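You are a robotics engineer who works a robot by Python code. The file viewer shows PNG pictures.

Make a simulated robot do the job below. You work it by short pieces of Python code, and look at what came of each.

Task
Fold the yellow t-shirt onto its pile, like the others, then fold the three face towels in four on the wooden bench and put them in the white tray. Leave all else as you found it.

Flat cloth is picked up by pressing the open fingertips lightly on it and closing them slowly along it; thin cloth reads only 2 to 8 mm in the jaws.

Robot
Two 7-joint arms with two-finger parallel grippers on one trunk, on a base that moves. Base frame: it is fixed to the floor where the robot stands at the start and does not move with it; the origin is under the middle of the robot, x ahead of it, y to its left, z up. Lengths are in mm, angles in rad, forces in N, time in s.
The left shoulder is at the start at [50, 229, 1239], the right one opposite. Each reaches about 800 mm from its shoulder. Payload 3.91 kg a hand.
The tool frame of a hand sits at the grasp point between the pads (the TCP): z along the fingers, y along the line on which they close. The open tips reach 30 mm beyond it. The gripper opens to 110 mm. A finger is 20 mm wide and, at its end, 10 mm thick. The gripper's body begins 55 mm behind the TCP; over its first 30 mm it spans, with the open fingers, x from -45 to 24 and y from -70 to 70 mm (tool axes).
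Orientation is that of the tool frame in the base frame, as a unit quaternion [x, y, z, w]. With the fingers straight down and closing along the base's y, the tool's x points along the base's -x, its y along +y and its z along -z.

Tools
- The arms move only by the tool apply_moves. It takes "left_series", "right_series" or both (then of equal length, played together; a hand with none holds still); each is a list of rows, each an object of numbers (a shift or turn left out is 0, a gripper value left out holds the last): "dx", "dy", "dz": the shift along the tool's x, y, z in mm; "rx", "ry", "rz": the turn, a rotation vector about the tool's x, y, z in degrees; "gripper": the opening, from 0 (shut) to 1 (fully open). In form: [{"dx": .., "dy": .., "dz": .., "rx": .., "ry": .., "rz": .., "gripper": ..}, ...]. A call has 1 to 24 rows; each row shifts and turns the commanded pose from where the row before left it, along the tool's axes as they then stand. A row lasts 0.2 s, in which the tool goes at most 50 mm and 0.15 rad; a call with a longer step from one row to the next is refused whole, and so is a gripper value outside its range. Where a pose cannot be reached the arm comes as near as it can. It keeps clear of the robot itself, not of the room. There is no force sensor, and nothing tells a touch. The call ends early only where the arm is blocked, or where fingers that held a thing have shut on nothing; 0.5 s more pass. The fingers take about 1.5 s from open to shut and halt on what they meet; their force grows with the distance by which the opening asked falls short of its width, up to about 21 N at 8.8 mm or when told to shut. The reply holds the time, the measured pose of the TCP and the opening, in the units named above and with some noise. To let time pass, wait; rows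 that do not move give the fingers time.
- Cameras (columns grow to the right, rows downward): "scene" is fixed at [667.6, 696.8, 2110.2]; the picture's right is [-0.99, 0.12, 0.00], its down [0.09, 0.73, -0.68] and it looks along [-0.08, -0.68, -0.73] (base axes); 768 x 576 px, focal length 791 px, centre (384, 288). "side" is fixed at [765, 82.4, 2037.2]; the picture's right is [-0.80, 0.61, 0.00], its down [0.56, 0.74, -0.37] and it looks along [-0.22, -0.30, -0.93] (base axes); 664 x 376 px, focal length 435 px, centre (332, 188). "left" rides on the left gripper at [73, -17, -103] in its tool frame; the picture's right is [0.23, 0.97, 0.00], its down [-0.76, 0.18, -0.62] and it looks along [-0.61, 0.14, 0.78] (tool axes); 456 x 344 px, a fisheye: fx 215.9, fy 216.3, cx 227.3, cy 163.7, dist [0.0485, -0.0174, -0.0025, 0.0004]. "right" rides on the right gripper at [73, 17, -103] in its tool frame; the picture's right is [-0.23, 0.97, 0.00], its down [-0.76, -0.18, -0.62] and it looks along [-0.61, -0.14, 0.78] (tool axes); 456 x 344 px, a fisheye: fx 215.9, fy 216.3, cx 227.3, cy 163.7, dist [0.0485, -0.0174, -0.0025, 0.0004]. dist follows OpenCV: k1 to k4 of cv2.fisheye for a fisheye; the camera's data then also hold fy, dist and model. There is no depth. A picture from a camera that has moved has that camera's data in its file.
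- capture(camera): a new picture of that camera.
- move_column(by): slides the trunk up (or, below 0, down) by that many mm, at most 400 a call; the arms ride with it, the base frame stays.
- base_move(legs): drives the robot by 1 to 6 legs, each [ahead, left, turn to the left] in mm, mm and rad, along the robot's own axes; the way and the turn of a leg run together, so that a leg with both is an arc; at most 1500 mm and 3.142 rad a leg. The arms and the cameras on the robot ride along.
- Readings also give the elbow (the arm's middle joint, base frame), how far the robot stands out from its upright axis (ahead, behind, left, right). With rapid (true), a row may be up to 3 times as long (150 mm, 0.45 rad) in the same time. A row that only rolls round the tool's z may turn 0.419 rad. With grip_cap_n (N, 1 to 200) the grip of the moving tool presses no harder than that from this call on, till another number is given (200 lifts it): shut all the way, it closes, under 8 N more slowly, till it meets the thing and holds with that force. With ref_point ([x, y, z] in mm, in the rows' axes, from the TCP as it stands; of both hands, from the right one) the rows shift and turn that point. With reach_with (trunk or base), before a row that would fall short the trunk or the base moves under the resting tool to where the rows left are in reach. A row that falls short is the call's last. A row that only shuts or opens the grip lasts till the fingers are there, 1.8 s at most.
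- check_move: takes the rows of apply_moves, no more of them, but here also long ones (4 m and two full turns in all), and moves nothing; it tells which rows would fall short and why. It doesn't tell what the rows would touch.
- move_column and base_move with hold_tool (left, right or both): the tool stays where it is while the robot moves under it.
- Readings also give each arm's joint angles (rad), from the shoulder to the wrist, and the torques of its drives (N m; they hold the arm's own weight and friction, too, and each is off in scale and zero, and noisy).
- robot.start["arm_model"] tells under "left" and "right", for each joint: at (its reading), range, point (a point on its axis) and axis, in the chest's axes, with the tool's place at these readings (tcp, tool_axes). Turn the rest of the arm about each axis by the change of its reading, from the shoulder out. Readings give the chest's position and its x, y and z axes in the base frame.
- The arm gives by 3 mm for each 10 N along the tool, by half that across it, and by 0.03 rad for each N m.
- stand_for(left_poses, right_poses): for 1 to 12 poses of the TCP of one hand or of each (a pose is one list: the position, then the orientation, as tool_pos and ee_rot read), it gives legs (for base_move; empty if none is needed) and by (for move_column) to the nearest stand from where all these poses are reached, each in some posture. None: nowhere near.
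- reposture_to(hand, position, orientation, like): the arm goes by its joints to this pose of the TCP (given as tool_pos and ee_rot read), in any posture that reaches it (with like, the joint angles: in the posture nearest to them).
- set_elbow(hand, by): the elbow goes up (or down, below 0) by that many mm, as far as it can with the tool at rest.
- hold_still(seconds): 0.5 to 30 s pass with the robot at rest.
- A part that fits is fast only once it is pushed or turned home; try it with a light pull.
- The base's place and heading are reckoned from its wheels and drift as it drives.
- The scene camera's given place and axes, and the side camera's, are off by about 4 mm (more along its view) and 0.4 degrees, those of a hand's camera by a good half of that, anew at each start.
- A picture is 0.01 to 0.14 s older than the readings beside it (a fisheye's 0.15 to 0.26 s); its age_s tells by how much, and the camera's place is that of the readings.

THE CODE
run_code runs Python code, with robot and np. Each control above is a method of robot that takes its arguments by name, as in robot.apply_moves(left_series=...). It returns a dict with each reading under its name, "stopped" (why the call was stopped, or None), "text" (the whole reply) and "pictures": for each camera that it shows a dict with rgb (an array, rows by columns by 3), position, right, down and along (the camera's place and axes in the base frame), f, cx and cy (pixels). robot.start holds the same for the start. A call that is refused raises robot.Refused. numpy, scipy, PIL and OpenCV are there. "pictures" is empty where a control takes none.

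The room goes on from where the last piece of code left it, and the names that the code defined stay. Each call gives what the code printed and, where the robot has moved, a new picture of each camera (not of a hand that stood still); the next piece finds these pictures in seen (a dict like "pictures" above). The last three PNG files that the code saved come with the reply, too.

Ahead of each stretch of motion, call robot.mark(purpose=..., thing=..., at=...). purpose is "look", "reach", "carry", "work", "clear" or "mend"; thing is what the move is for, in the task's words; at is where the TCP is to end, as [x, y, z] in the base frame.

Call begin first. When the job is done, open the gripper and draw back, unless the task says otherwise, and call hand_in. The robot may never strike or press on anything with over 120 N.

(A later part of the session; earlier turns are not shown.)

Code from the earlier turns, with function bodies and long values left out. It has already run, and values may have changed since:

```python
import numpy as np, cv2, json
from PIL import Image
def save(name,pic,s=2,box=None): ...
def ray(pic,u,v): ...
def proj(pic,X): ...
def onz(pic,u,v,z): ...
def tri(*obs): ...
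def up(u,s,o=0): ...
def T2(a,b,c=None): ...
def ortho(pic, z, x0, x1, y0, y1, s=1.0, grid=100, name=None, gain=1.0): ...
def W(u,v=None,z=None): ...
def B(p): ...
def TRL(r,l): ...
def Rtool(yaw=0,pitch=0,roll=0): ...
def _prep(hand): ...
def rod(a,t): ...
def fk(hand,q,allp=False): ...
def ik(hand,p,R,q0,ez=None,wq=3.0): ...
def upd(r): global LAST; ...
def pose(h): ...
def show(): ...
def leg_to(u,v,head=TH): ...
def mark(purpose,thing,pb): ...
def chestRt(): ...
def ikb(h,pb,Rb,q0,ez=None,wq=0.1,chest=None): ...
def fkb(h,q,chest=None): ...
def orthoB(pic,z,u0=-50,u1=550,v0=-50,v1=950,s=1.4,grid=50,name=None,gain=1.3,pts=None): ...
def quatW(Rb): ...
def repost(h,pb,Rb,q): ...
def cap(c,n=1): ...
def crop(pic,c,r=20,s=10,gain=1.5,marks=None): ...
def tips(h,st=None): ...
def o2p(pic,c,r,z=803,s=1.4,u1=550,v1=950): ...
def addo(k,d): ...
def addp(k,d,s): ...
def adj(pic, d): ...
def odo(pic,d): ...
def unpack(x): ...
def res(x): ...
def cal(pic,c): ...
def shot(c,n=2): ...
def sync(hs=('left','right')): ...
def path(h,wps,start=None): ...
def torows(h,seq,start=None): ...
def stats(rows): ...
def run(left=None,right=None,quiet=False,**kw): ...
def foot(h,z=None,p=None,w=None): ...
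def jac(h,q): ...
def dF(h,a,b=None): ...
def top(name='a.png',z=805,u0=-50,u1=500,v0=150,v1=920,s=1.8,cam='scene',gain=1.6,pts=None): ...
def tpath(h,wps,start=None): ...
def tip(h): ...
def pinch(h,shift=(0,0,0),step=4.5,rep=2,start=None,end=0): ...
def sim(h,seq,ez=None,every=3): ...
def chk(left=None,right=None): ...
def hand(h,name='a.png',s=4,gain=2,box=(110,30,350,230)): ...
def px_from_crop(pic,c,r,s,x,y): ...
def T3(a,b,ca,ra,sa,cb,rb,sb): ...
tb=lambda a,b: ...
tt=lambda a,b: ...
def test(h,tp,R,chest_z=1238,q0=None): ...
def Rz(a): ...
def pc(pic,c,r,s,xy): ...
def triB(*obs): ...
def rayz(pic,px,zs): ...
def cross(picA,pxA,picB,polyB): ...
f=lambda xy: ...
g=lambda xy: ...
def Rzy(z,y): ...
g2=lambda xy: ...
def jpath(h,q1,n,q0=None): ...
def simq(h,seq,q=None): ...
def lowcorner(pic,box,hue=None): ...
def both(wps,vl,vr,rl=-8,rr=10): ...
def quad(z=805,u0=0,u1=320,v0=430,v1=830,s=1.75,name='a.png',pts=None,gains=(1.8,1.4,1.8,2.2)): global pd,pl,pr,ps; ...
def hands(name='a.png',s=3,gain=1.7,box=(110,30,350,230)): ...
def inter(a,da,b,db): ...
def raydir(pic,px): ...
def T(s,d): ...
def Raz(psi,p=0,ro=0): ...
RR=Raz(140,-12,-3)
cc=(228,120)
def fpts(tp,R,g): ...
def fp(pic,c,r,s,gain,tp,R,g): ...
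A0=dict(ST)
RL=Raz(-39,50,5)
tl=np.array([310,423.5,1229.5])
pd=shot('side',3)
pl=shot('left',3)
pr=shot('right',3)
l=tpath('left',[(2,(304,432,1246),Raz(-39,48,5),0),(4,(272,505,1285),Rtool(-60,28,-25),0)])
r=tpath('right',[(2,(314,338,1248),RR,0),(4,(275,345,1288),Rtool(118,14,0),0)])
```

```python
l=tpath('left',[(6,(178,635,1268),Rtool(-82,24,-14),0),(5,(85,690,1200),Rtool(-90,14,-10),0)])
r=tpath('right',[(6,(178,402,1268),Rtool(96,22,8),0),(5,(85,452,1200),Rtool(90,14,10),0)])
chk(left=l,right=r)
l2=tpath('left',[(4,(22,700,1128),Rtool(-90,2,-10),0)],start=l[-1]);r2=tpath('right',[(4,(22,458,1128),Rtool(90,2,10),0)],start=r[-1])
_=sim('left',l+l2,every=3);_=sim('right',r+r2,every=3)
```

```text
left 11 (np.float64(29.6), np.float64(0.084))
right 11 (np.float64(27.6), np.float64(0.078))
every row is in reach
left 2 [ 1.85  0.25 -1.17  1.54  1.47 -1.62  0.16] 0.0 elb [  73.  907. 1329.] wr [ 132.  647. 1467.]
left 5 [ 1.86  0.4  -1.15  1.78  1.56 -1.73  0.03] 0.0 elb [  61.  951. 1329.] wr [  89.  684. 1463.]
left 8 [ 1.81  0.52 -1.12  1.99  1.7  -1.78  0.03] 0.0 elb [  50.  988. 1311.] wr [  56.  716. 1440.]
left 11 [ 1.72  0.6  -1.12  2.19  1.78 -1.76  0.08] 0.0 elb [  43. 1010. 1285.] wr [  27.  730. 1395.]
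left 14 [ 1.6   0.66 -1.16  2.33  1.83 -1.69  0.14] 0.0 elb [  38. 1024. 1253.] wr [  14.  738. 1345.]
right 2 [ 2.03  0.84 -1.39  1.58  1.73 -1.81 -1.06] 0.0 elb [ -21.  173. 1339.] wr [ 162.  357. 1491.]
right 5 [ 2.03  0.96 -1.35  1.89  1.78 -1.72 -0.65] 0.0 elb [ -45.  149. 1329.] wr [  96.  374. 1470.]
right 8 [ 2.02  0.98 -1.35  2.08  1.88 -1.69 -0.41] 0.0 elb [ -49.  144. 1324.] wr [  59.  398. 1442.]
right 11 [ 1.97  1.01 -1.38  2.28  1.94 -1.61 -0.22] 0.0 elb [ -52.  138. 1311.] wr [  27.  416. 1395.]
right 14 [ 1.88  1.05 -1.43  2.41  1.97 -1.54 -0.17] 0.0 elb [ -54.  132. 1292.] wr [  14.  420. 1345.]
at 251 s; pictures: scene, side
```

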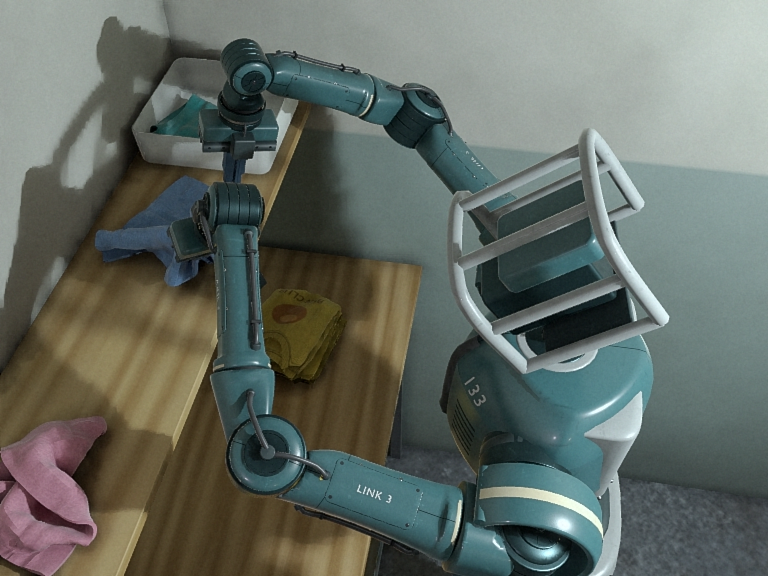

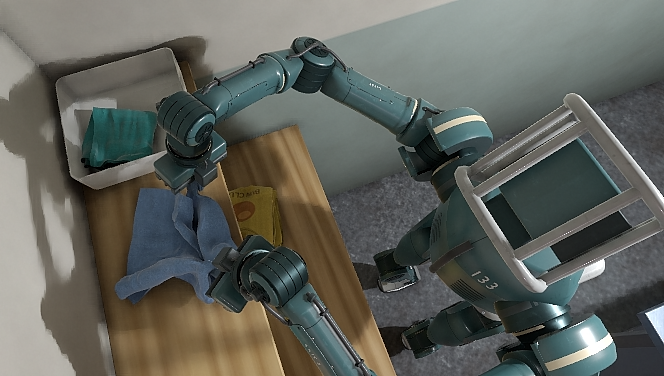

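```python
run(left=l,right=r)
hands('a.png',gain=2.2,box=(70,10,390,230),s=2.6)
```

```text
left at [  77.3  693.7 1228.2] err [-0.5 -1.3 -0.5] rot [ 0.     0.003 -0.004] open 3.6 elb [  44. 1005. 1298.] q [ 1.76  0.58 -1.13  2.15  1.76 -1.77  0.05] tq [10.33, 0.44, 5.08, -2.3, -0.13, -0.86, -0.04]
right at [  77.2  450.1 1226.5] err [-0.5  3.2 -2.2] rot [ 0.005 -0.001 -0.002] open 2.4 elb [ -49.  142. 1318.] q [ 1.99  0.99 -1.37  2.24  1.91 -1.61 -0.23] tq [7.89, 0.15, 3.68, -2.64, -0.34, -0.71, 0.08]
t 254.1 chest [-268.  619. 1239.]
at 255 s; pictures: scene, right, left, side, a.png
```

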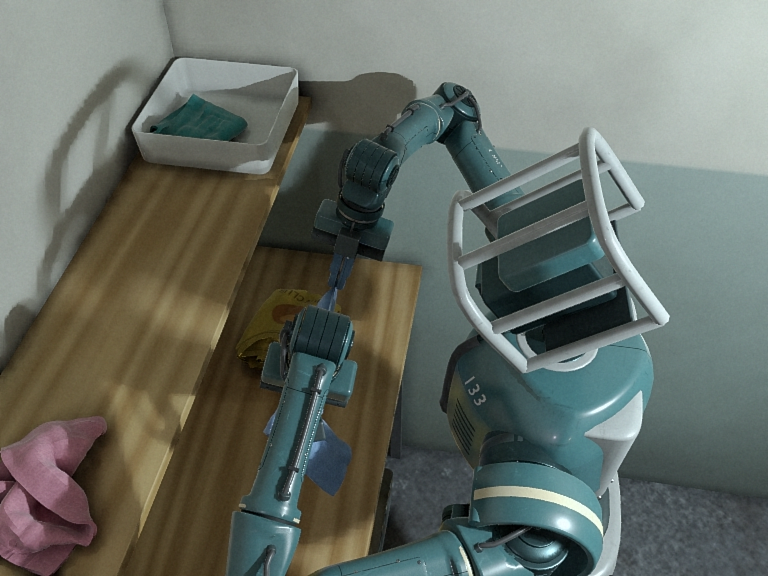

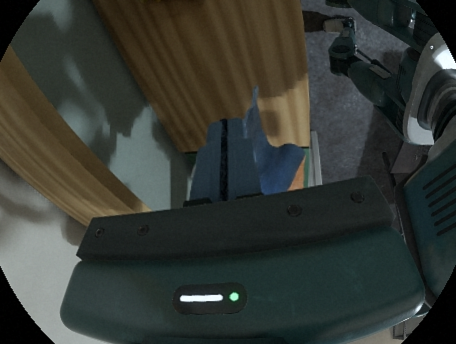

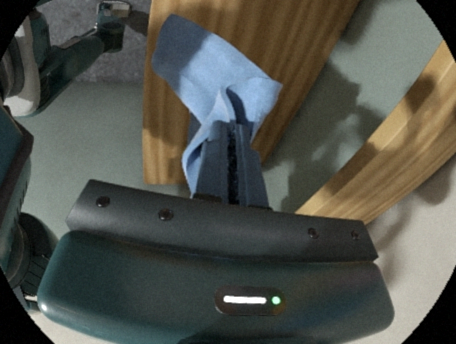

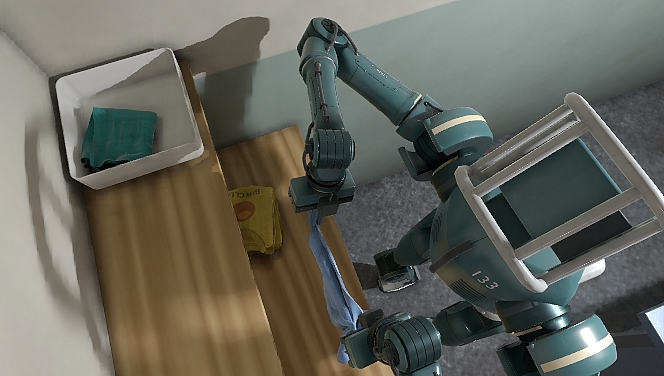

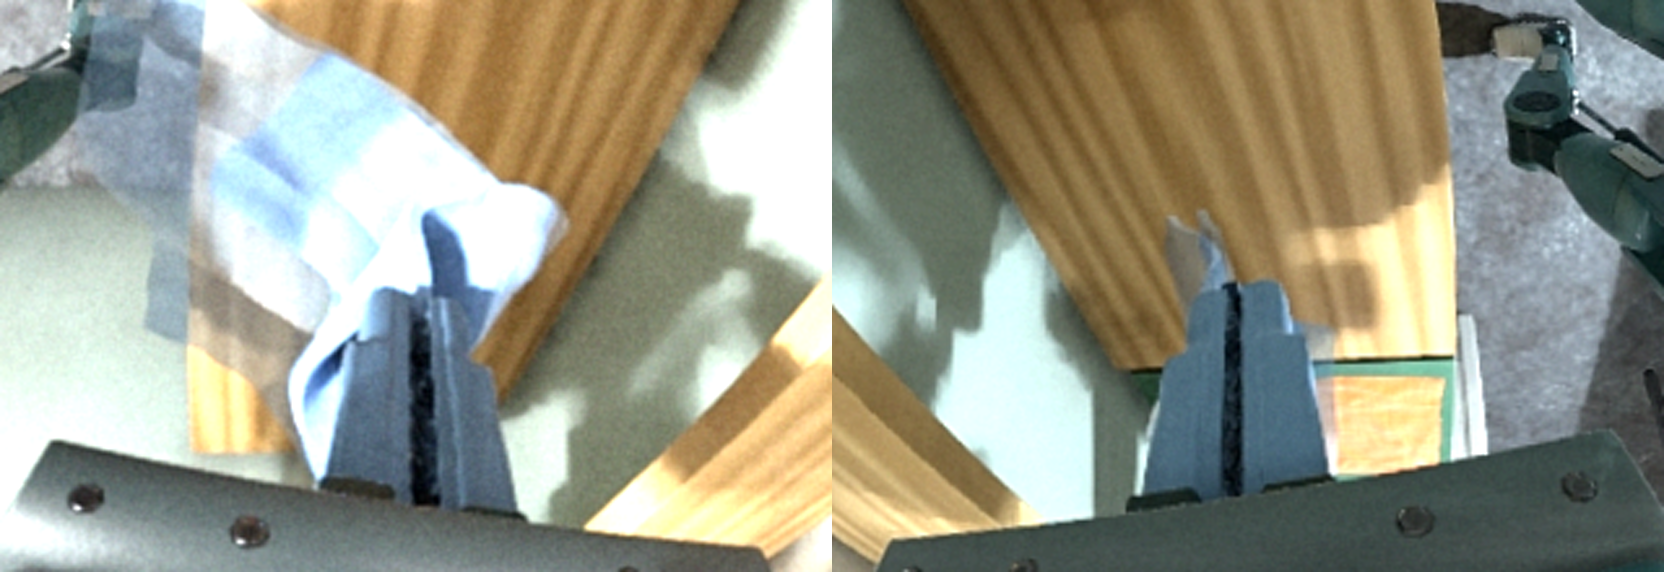

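```python
import time
time.sleep(2.5)
ps=shot('scene',1);pd=shot('side',1);pl=shot('left',1);pr=shot('right',1)
print(tip('left'),tip('right'))
a=crop(ps,proj(ps,W(85,570,1080)),100,4,1.6);b=crop(pd,proj(pd,W(85,570,1130)),100,4,1.4)
c=crop(pl,(228,110),100,4,1.3);d=crop(pr,(228,110),100,4,1.8)
Image.fromarray(np.vstack([np.hstack([a,b]),np.hstack([c,d])])).save('a.png')
```

```text
[  84.4  688.7 1199.5] [  84.5  455.3 1197.9]
at 259 s; pictures: a.png
```

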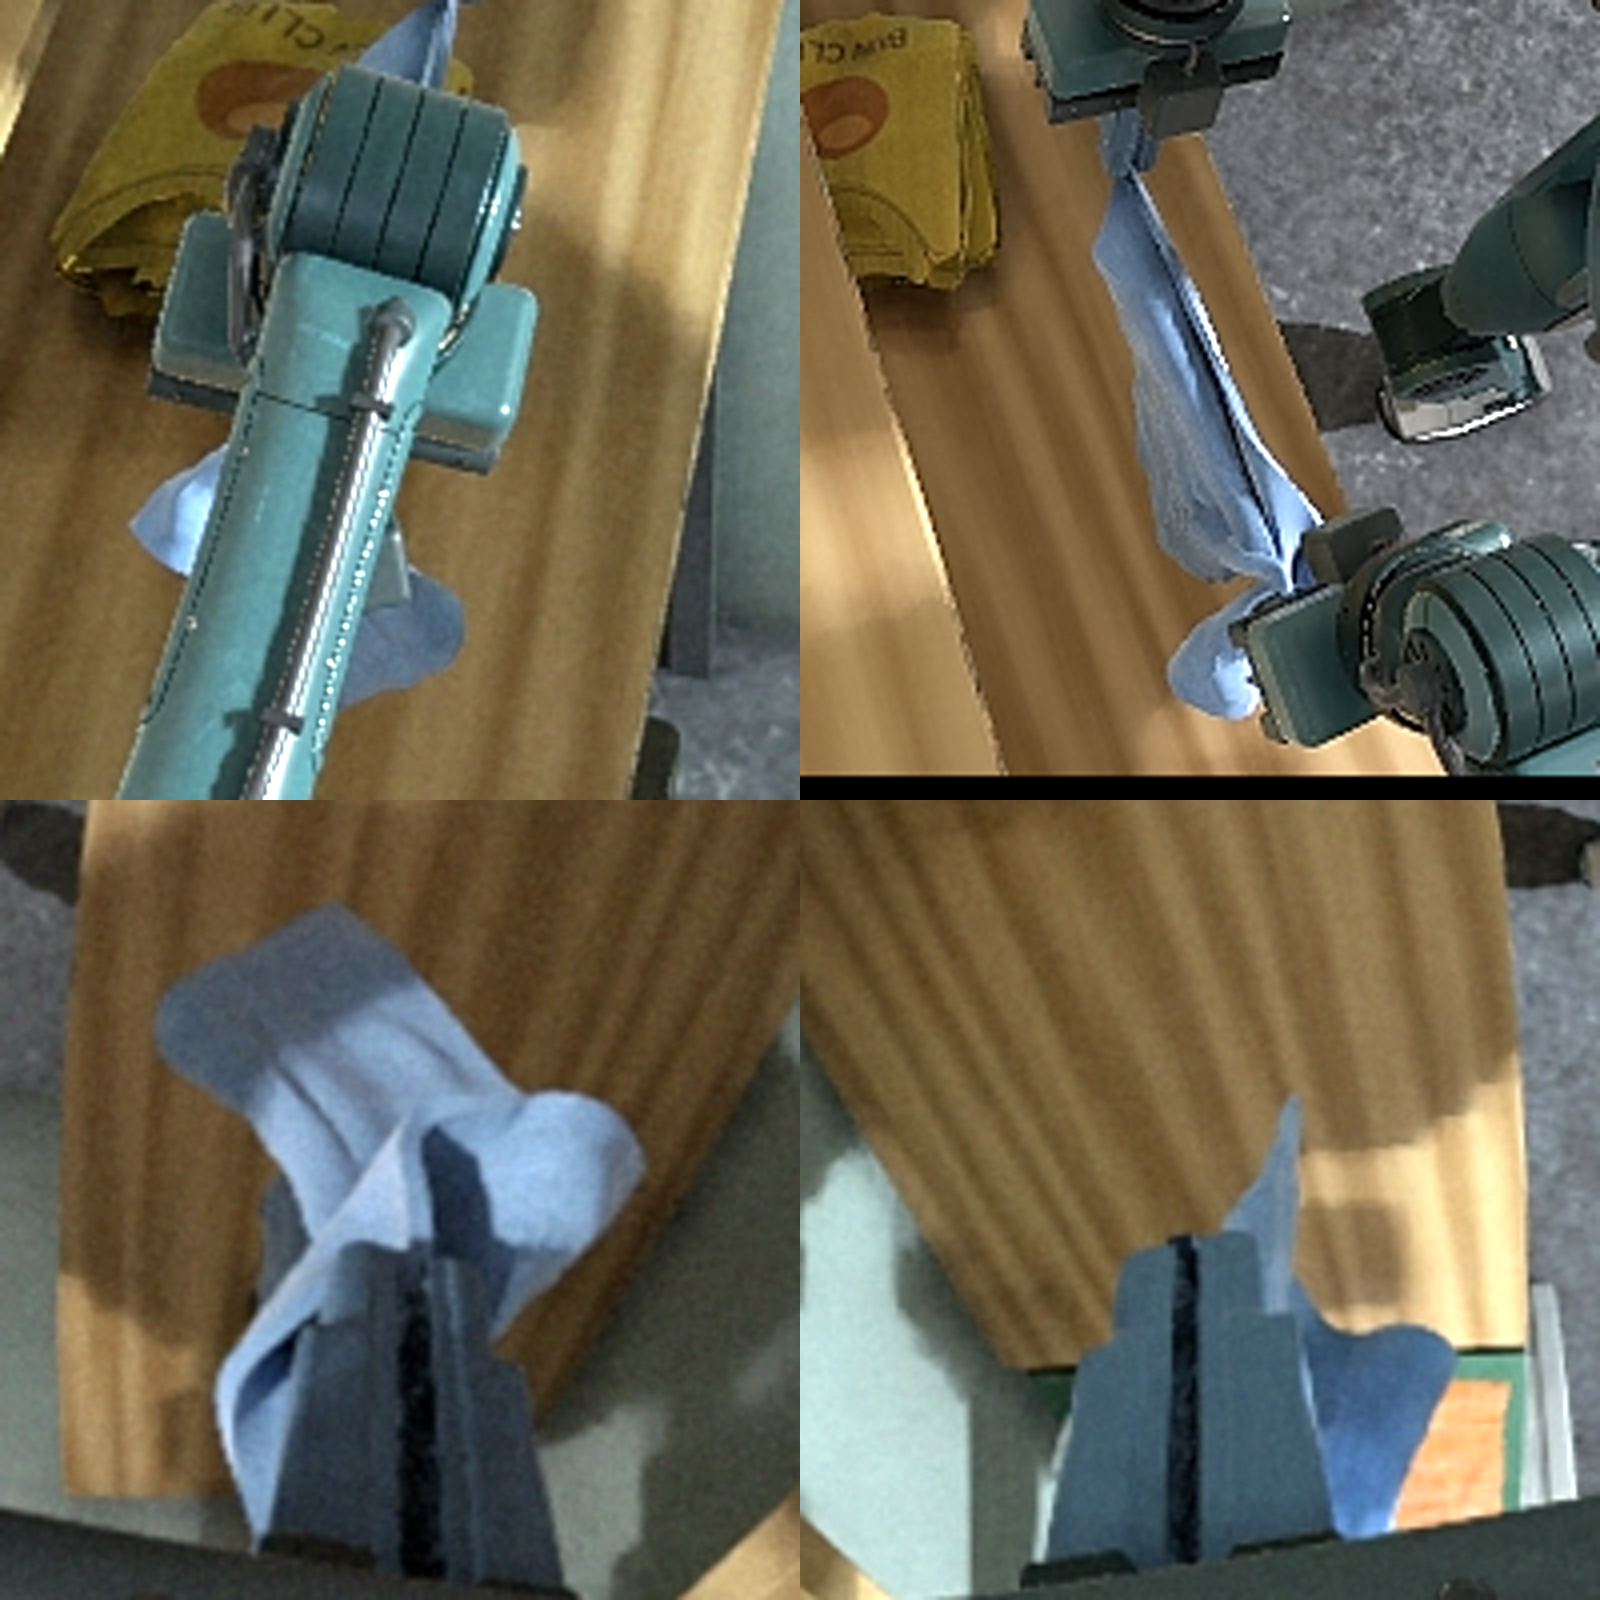

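```python
mark('work','blue face towel',(226,580,945))
vl,vr=697,461
l,r=both([(4,62,1095,9),(3,80,1052,13),(3,134,1030,22),(3,180,1000,30)],vl,vr)
chk(left=l,right=r);run(left=l,right=r)
quad(805,0,320,400,760,1.9,'a.png')
```

```text
left 13 (np.float64(33.0), np.float64(0.052))
right 13 (np.float64(33.1), np.float64(0.052))
every row is in reach
left at [ 163.7  698.5 1025.8] err [-1.3 -2.1  0.1] rot [ 0.003  0.006 -0.011] open 3.6 elb [  36. 1021. 1191.] q [ 1.39  0.65 -1.56  2.18  0.88 -1.43  0.02] tq [11.88, 2.98, 5.83, -0.03, -0.56, -0.85, -0.02]
right at [ 163.7  460.9 1025. ] err [-1.3  4.4 -0.6] rot [ 0.011  0.004 -0.001] open 2.4 elb [ -24.  147. 1228.] q [ 1.54  0.96 -1.73  2.27  0.94 -1.18 -0.07] tq [9.56, 2.88, 4.29, -0.3, -0.67, -0.9, 0.04]
t 261.8 chest [-267.  620. 1238.]
at 263 s; pictures: scene, right, left, side, a.png
```

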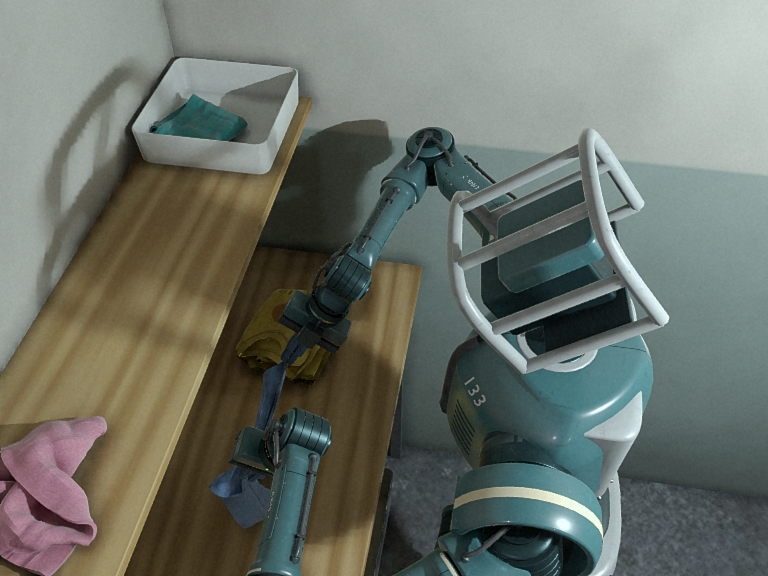

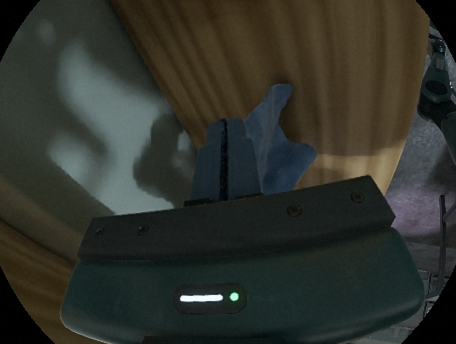

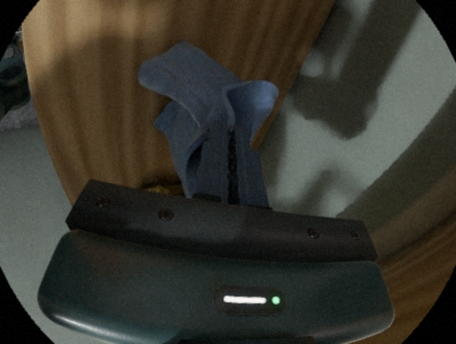

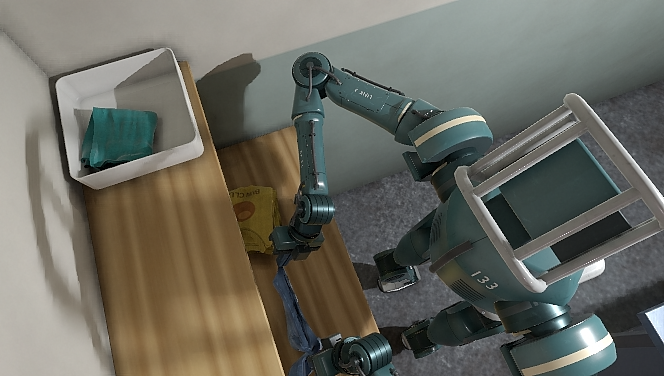

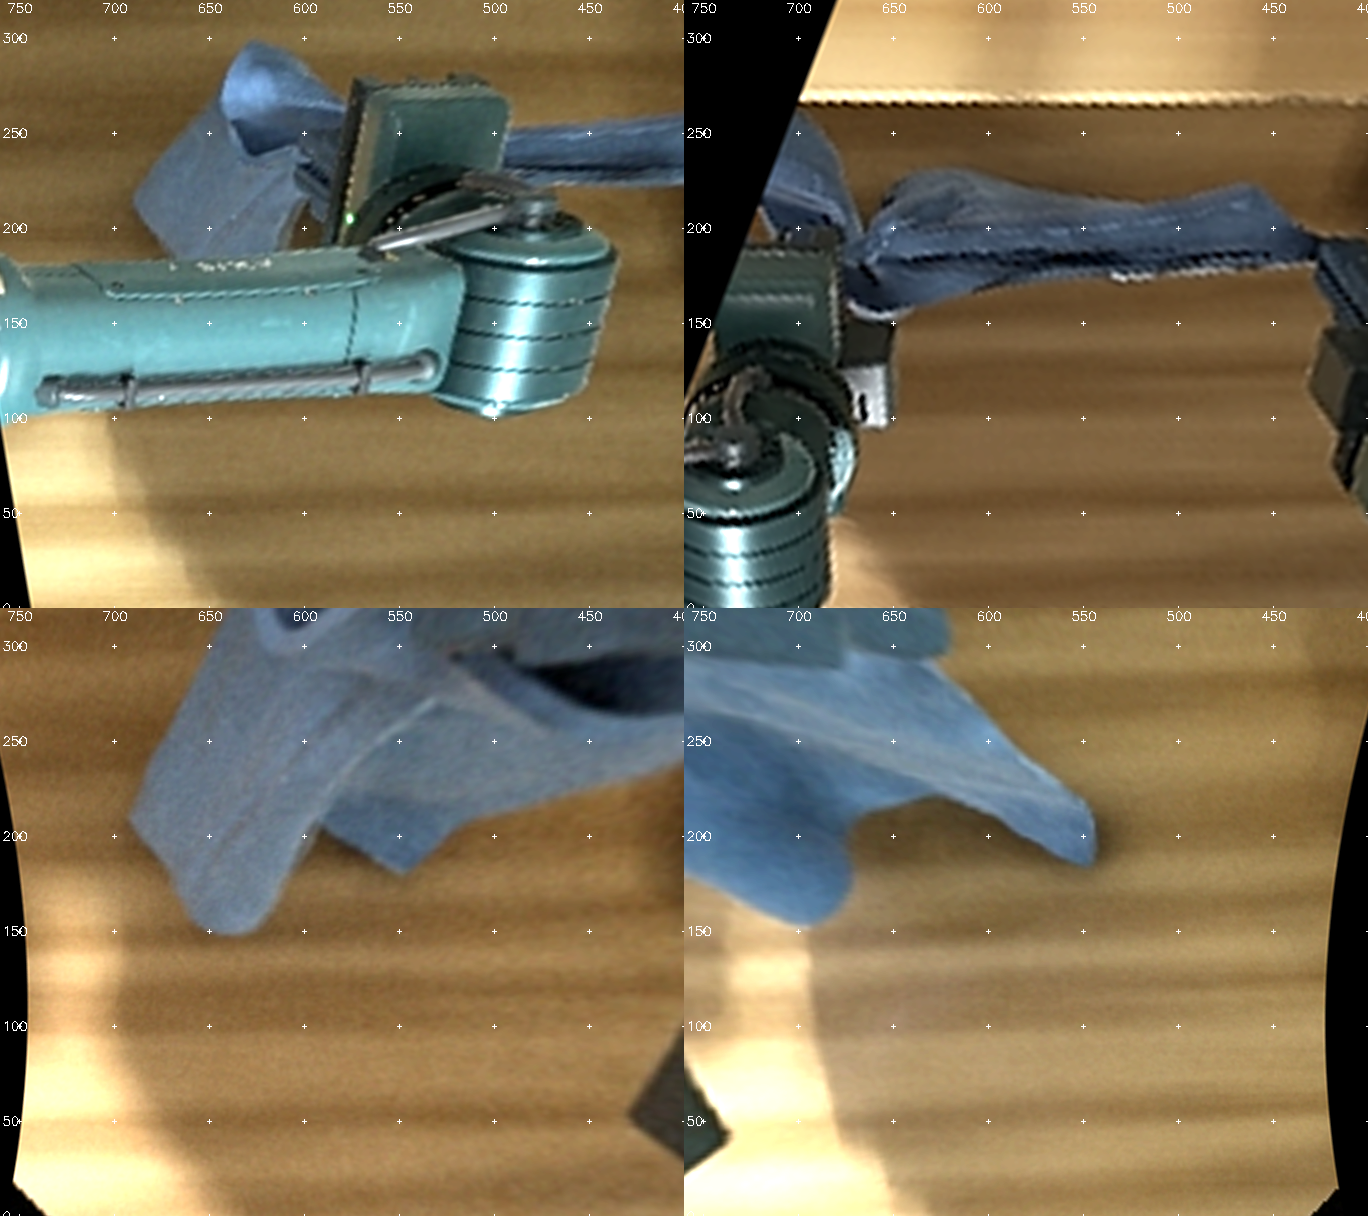

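```python
ps=shot('scene',4);pd=shot('side',4);pl=shot('left',4);pr=shot('right',4)
cs=proj(ps,W(185,600,900));cd=proj(pd,W(185,580,950))
a=crop(ps,cs,100,4,2.2);b=crop(pd,cd,67,6,2.0)[:800,:800]
c=crop(pl,(215,120),80,5,2.4);d=crop(pr,(255,135),67,6,2.6)[:800,:800]
Image.fromarray(np.vstack([np.hstack([a,b]),np.hstack([c,d])])).save('a.png')
print(tip('left'),tip('right'))
```

```text
[ 178.5  694.8 1000. ] [178.6 465.7 999.4]
at 264 s; pictures: a.png
```

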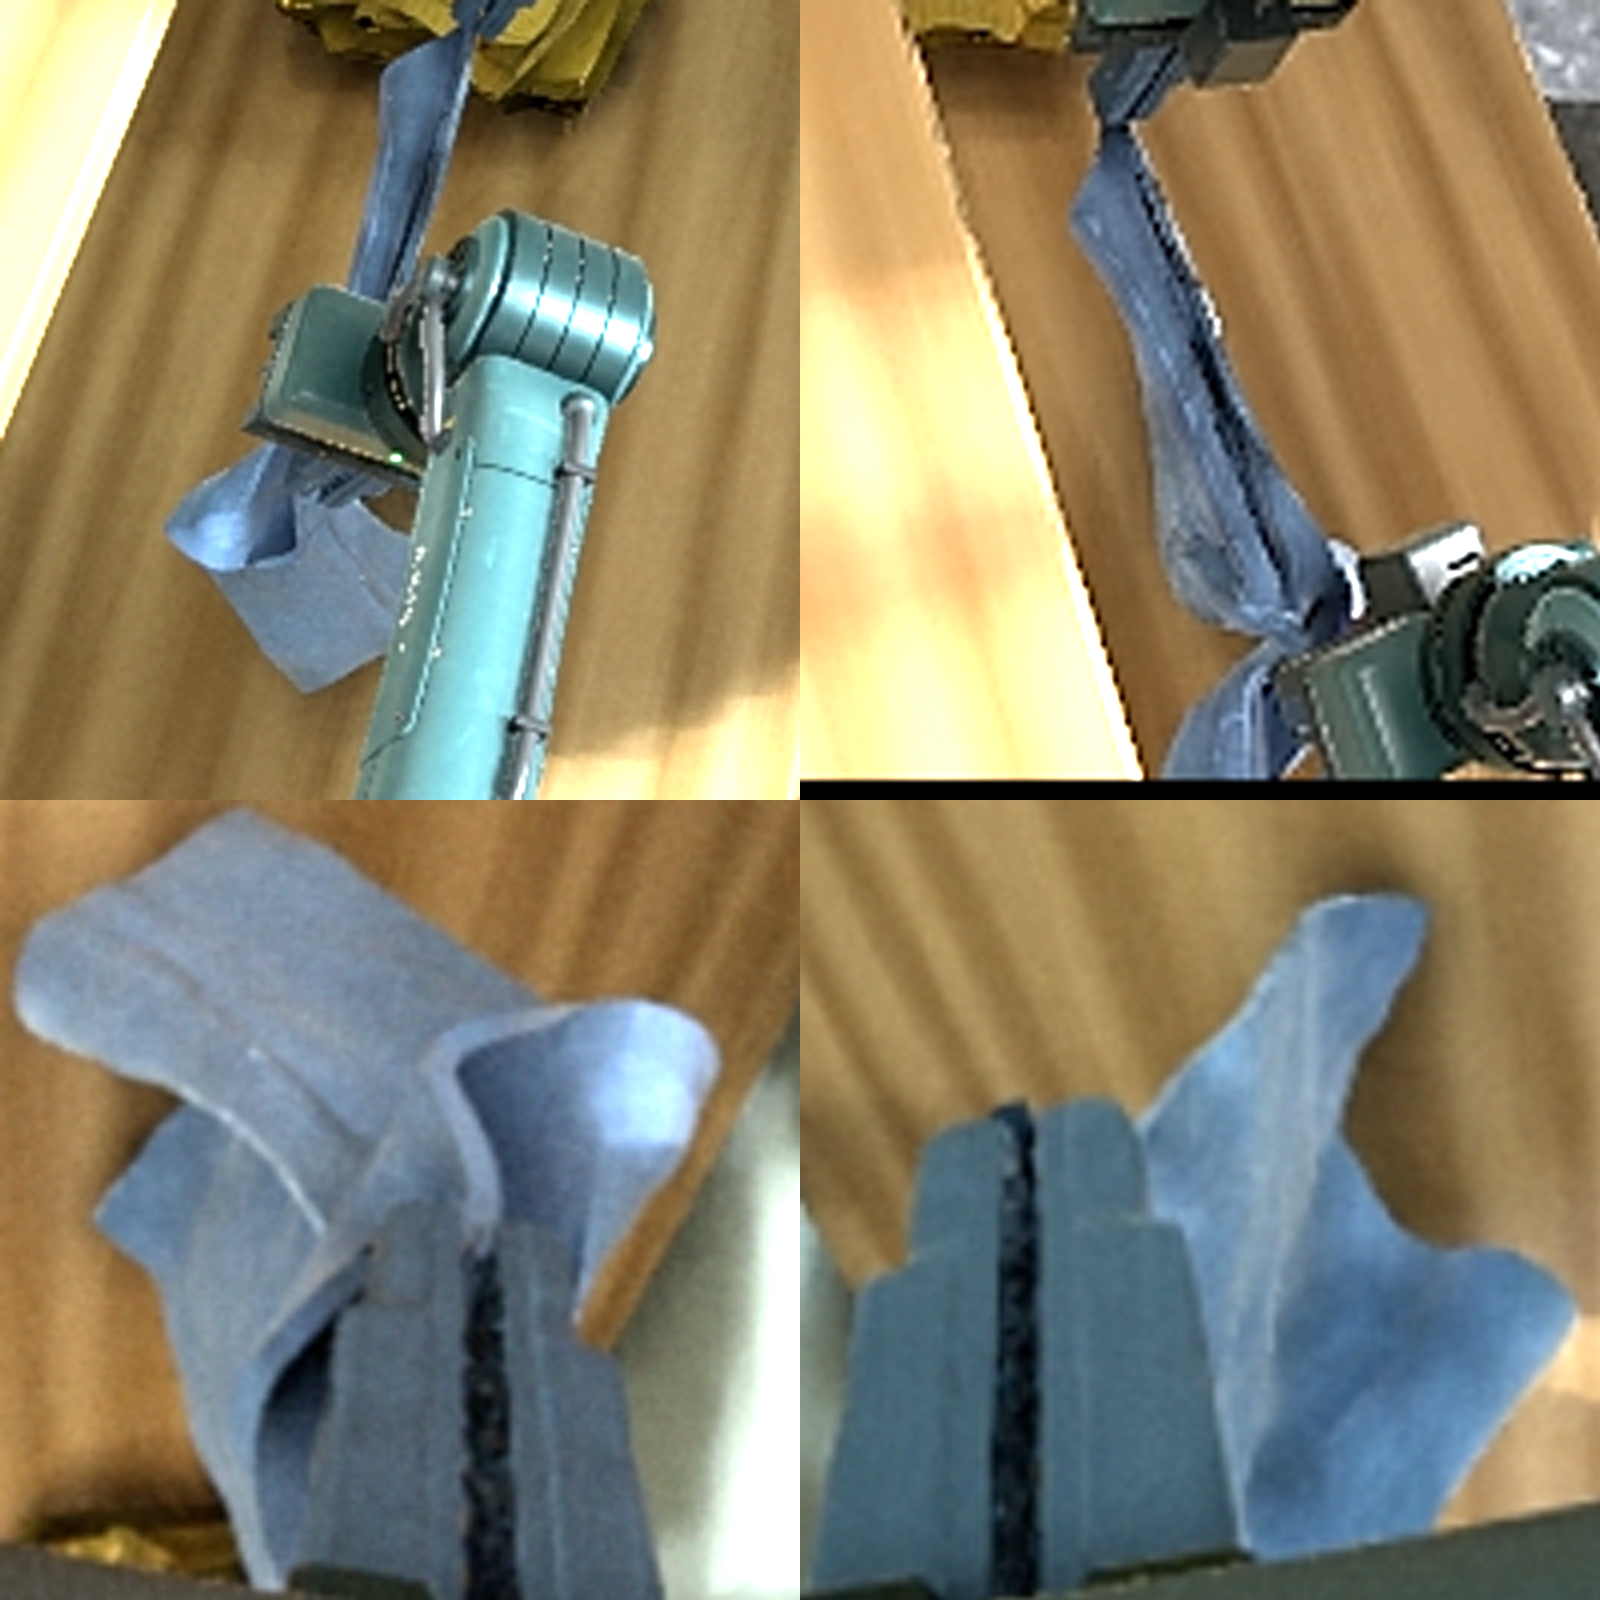

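```python
mark('mend','blue face towel',(340,580,880))
vl,vr=696,462
l,r=both([(3,115,1068,16),(4,28,1062,4),(3,55,1008,4),(4,160,925,8),(4,265,872,12),(4,342,848,14)],vl,vr)
chk(left=l,right=r);_=sim('left',l,every=4);_=sim('right',r,every=4)
```

```text
left 22 (np.float64(38.7), np.float64(0.081))
right 22 (np.float64(38.7), np.float64(0.081))
every row is in reach
left 3 [ 1.52  0.66 -1.36  2.29  1.43 -1.61  0.06] 0.0 elb [  40. 1022. 1230.] wr [  40.  726. 1280.]
left 7 [ 1.48  0.66 -1.36  2.37  1.55 -1.6   0.14] 0.0 elb [  39. 1022. 1219.] wr [  17.  727. 1268.]
left 11 [ 1.33  0.66 -1.52  2.15  1.27 -1.45 -0.08] 0.0 elb [  32. 1024. 1178.] wr [  78.  727. 1182.]
left 15 [ 1.25  0.55 -1.57  1.7   1.17 -1.25 -0.36] 0.0 elb [  44.  993. 1152.] wr [ 176.  726. 1109.]
left 19 [ 1.22  0.37 -1.56  1.25  1.19 -1.11 -0.62] 0.0 elb [  61.  943. 1137.] wr [ 257.  726. 1069.]
left 21 [ 1.22  0.28 -1.54  1.03  1.23 -1.07 -0.75] 0.0 elb [  67.  915. 1134.] wr [ 289.  726. 1059.]
right 3 [ 1.73  1.03 -1.57  2.39  1.54 -1.39 -0.17] 0.0 elb [ -42.  136. 1266.] wr [  40.  425. 1279.]
right 7 [ 1.71  1.06 -1.59  2.47  1.65 -1.4  -0.14] 0.0 elb [ -49.  131. 1261.] wr [  17.  424. 1267.]
right 11 [ 1.52  0.97 -1.73  2.24  1.37 -1.24 -0.27] 0.0 elb [ -27.  146. 1225.] wr [  78.  424. 1180.]
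right 15 [ 1.4   0.78 -1.76  1.78  1.31 -1.06 -0.49] 0.0 elb [  13.  187. 1194.] wr [ 176.  424. 1108.]
right 19 [ 1.33  0.58 -1.73  1.33  1.38 -0.95 -0.74] 0.0 elb [  44.  238. 1169.] wr [ 257.  425. 1068.]
right 21 [ 1.3   0.48 -1.71  1.12  1.44 -0.94 -0.86] 0.0 elb [  56.  264. 1159.] wr [ 289.  425. 1058.]
at 264 s; pictures: scene, side
```

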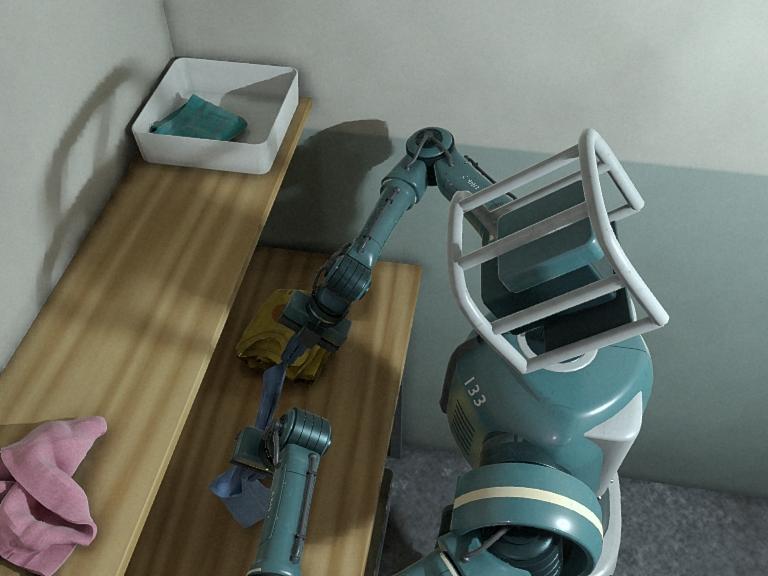

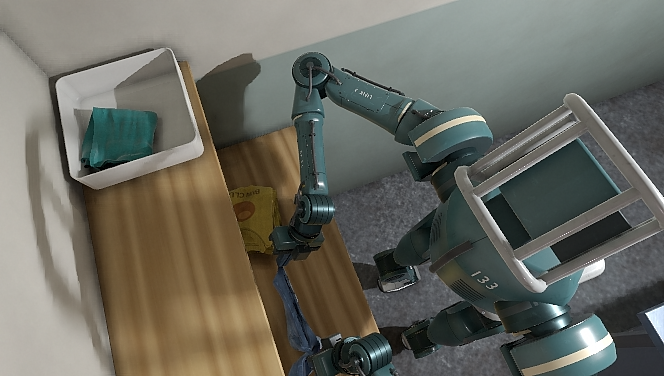

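```python
run(left=l,right=r)
quad(806,20,380,400,760,1.9,'a.png')
```

```text
left at [333.1 697.2 877. ] err [-1.6 -2.8  0.2] rot [-0.005  0.006 -0.004] open 3.4 elb [  66.  913. 1130.] q [ 1.2   0.27 -1.51  1.02  1.22 -1.09 -0.76] tq [15.84, 3.62, 4.49, -0.04, -0.96, -0.39, 0.08]
right at [334.7 462.8 875.5] err [-0.   5.9 -1.2] rot [ 0.012  0.001 -0.003] open 2.2 elb [  55.  266. 1157.] q [ 1.29  0.48 -1.69  1.12  1.43 -0.94 -0.86] tq [15.02, 5.06, 3.65, -1.18, -0.89, -0.35, 0.09]
t 268.6 chest [-267.  619. 1238.]
at 269 s; pictures: scene, right, left, side, a.png
```

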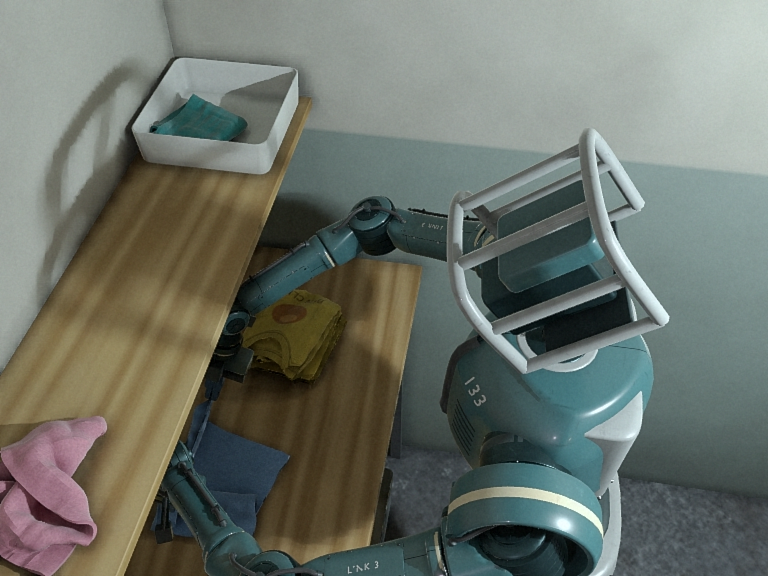

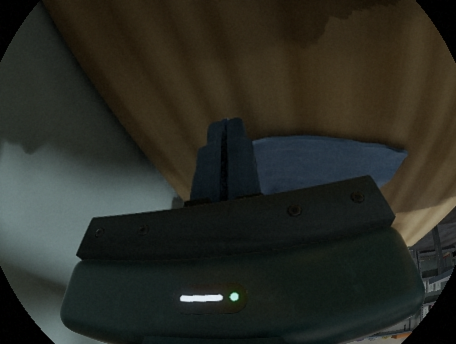

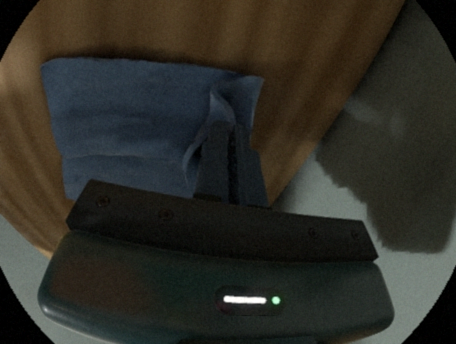

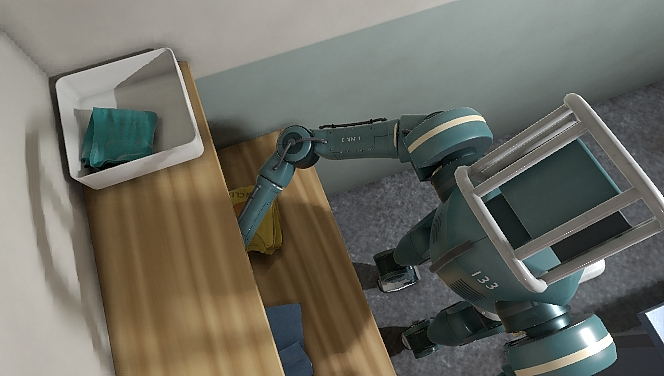

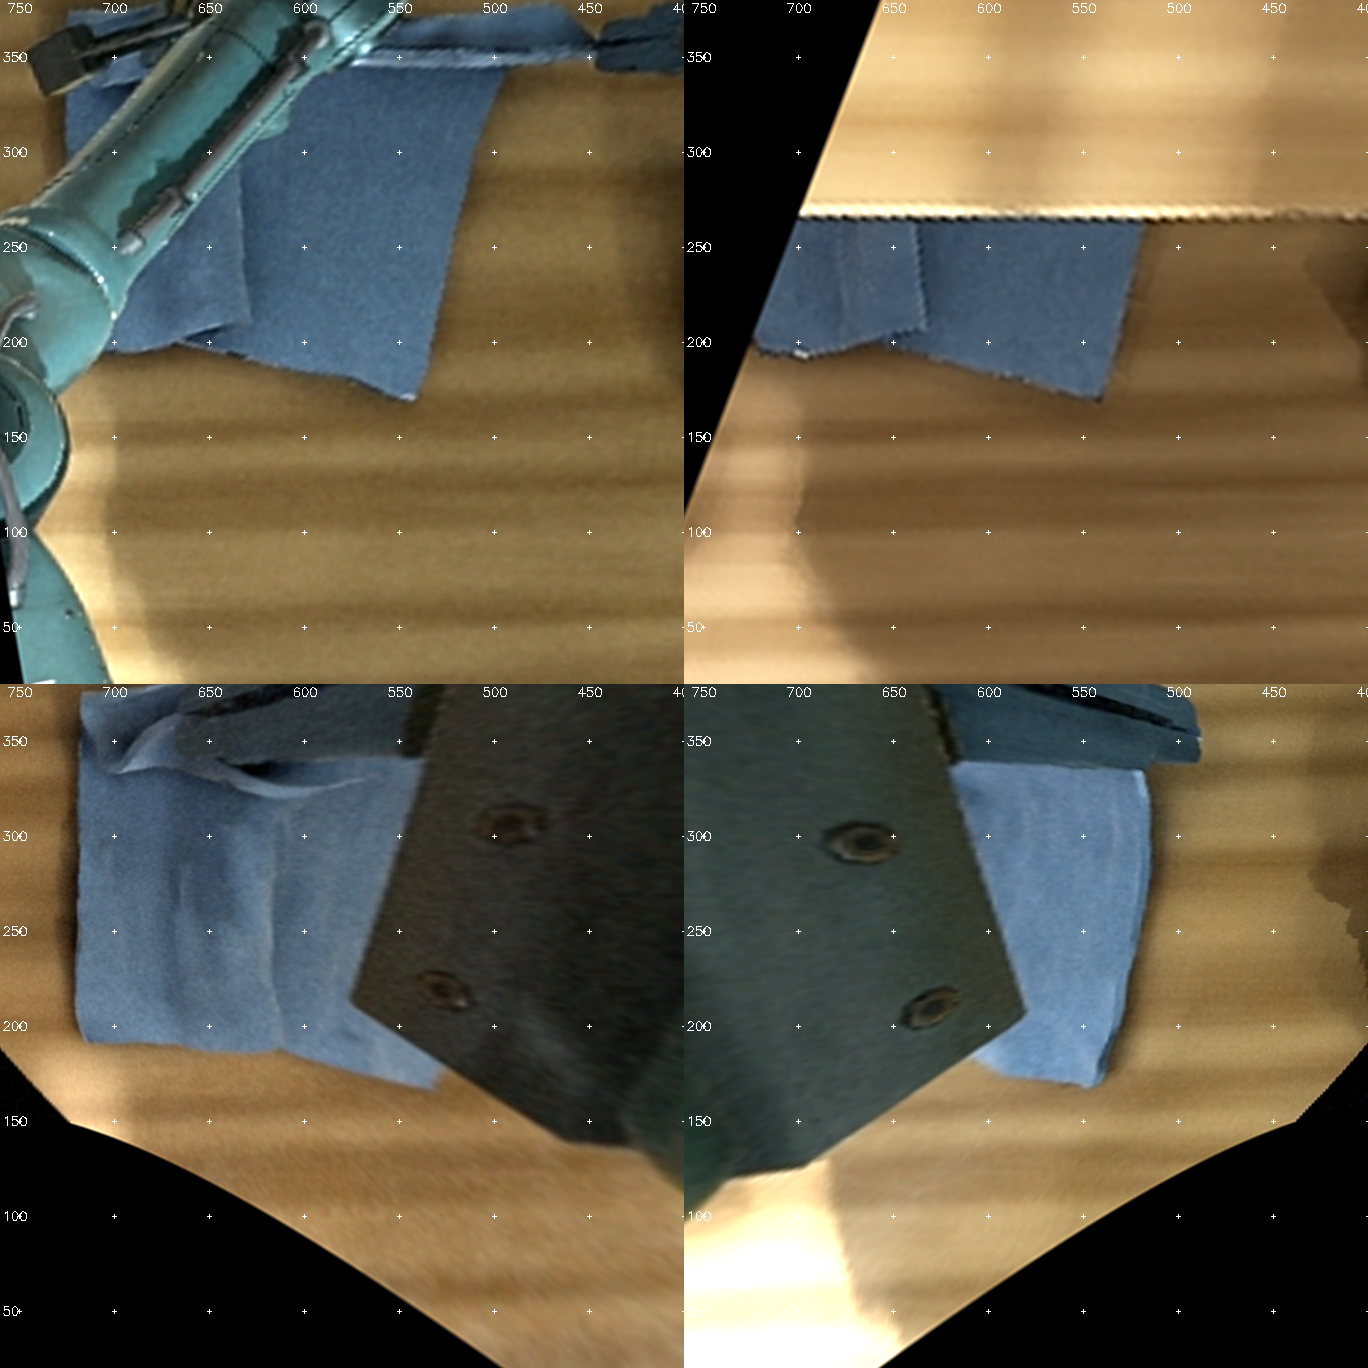

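```python
mark('mend','blue face towel',(200,630,835))
RL=Rtool(-88,6,-8);RR=Rtool(77,6,8)
l=tpath('left',[(2,(350,692,840),Rtool(-90,14,-8),0),(3,(352,692,842),None,34),(3,(320,700,895),Rtool(-90,12,-8),38),(5,(203,704,858),RL,38)])
r=tpath('right',[(2,(350,466,840),Rtool(90,14,10),0),(3,(352,466,842),None,34),(3,(320,480,895),Rtool(88,12,10),38),(5,(184,551,858),RR,38)])
chk(left=l,right=r);run(left=l,right=r)
quad(806,120,420,440,780,2.0,'a.png')
```

```text
left 13 (np.float64(34.4), np.float64(0.022))
right 13 (np.float64(44.0), np.float64(0.043))
every row is in reach
left at [198.7 708.5 887.4] err [-1.2  0.3 -0.1] rot [-0.001 -0.002  0.001] open 37.9 elb [  36.  994. 1133.] q [ 1.18  0.55 -1.57  1.65  1.18 -1.22 -0.39] tq [12.78, -0.22, 6.35, 1.74, 0.06, 0.1, -0.02]
right at [181.3 548.6 886.1] err [ 0.4  1.8 -1.4] rot [ 0.003 -0.001 -0.001] open 37.9 elb [  55.  258. 1168.] q [ 1.34  0.51 -1.8   1.7   1.25 -1.1  -0.06] tq [13.34, 1.0, 5.43, 1.18, 0.09, 0.13, 0.0]
t 272.3 chest [-268.  619. 1238.]
at 272 s; pictures: scene, right, left, side, a.png
```

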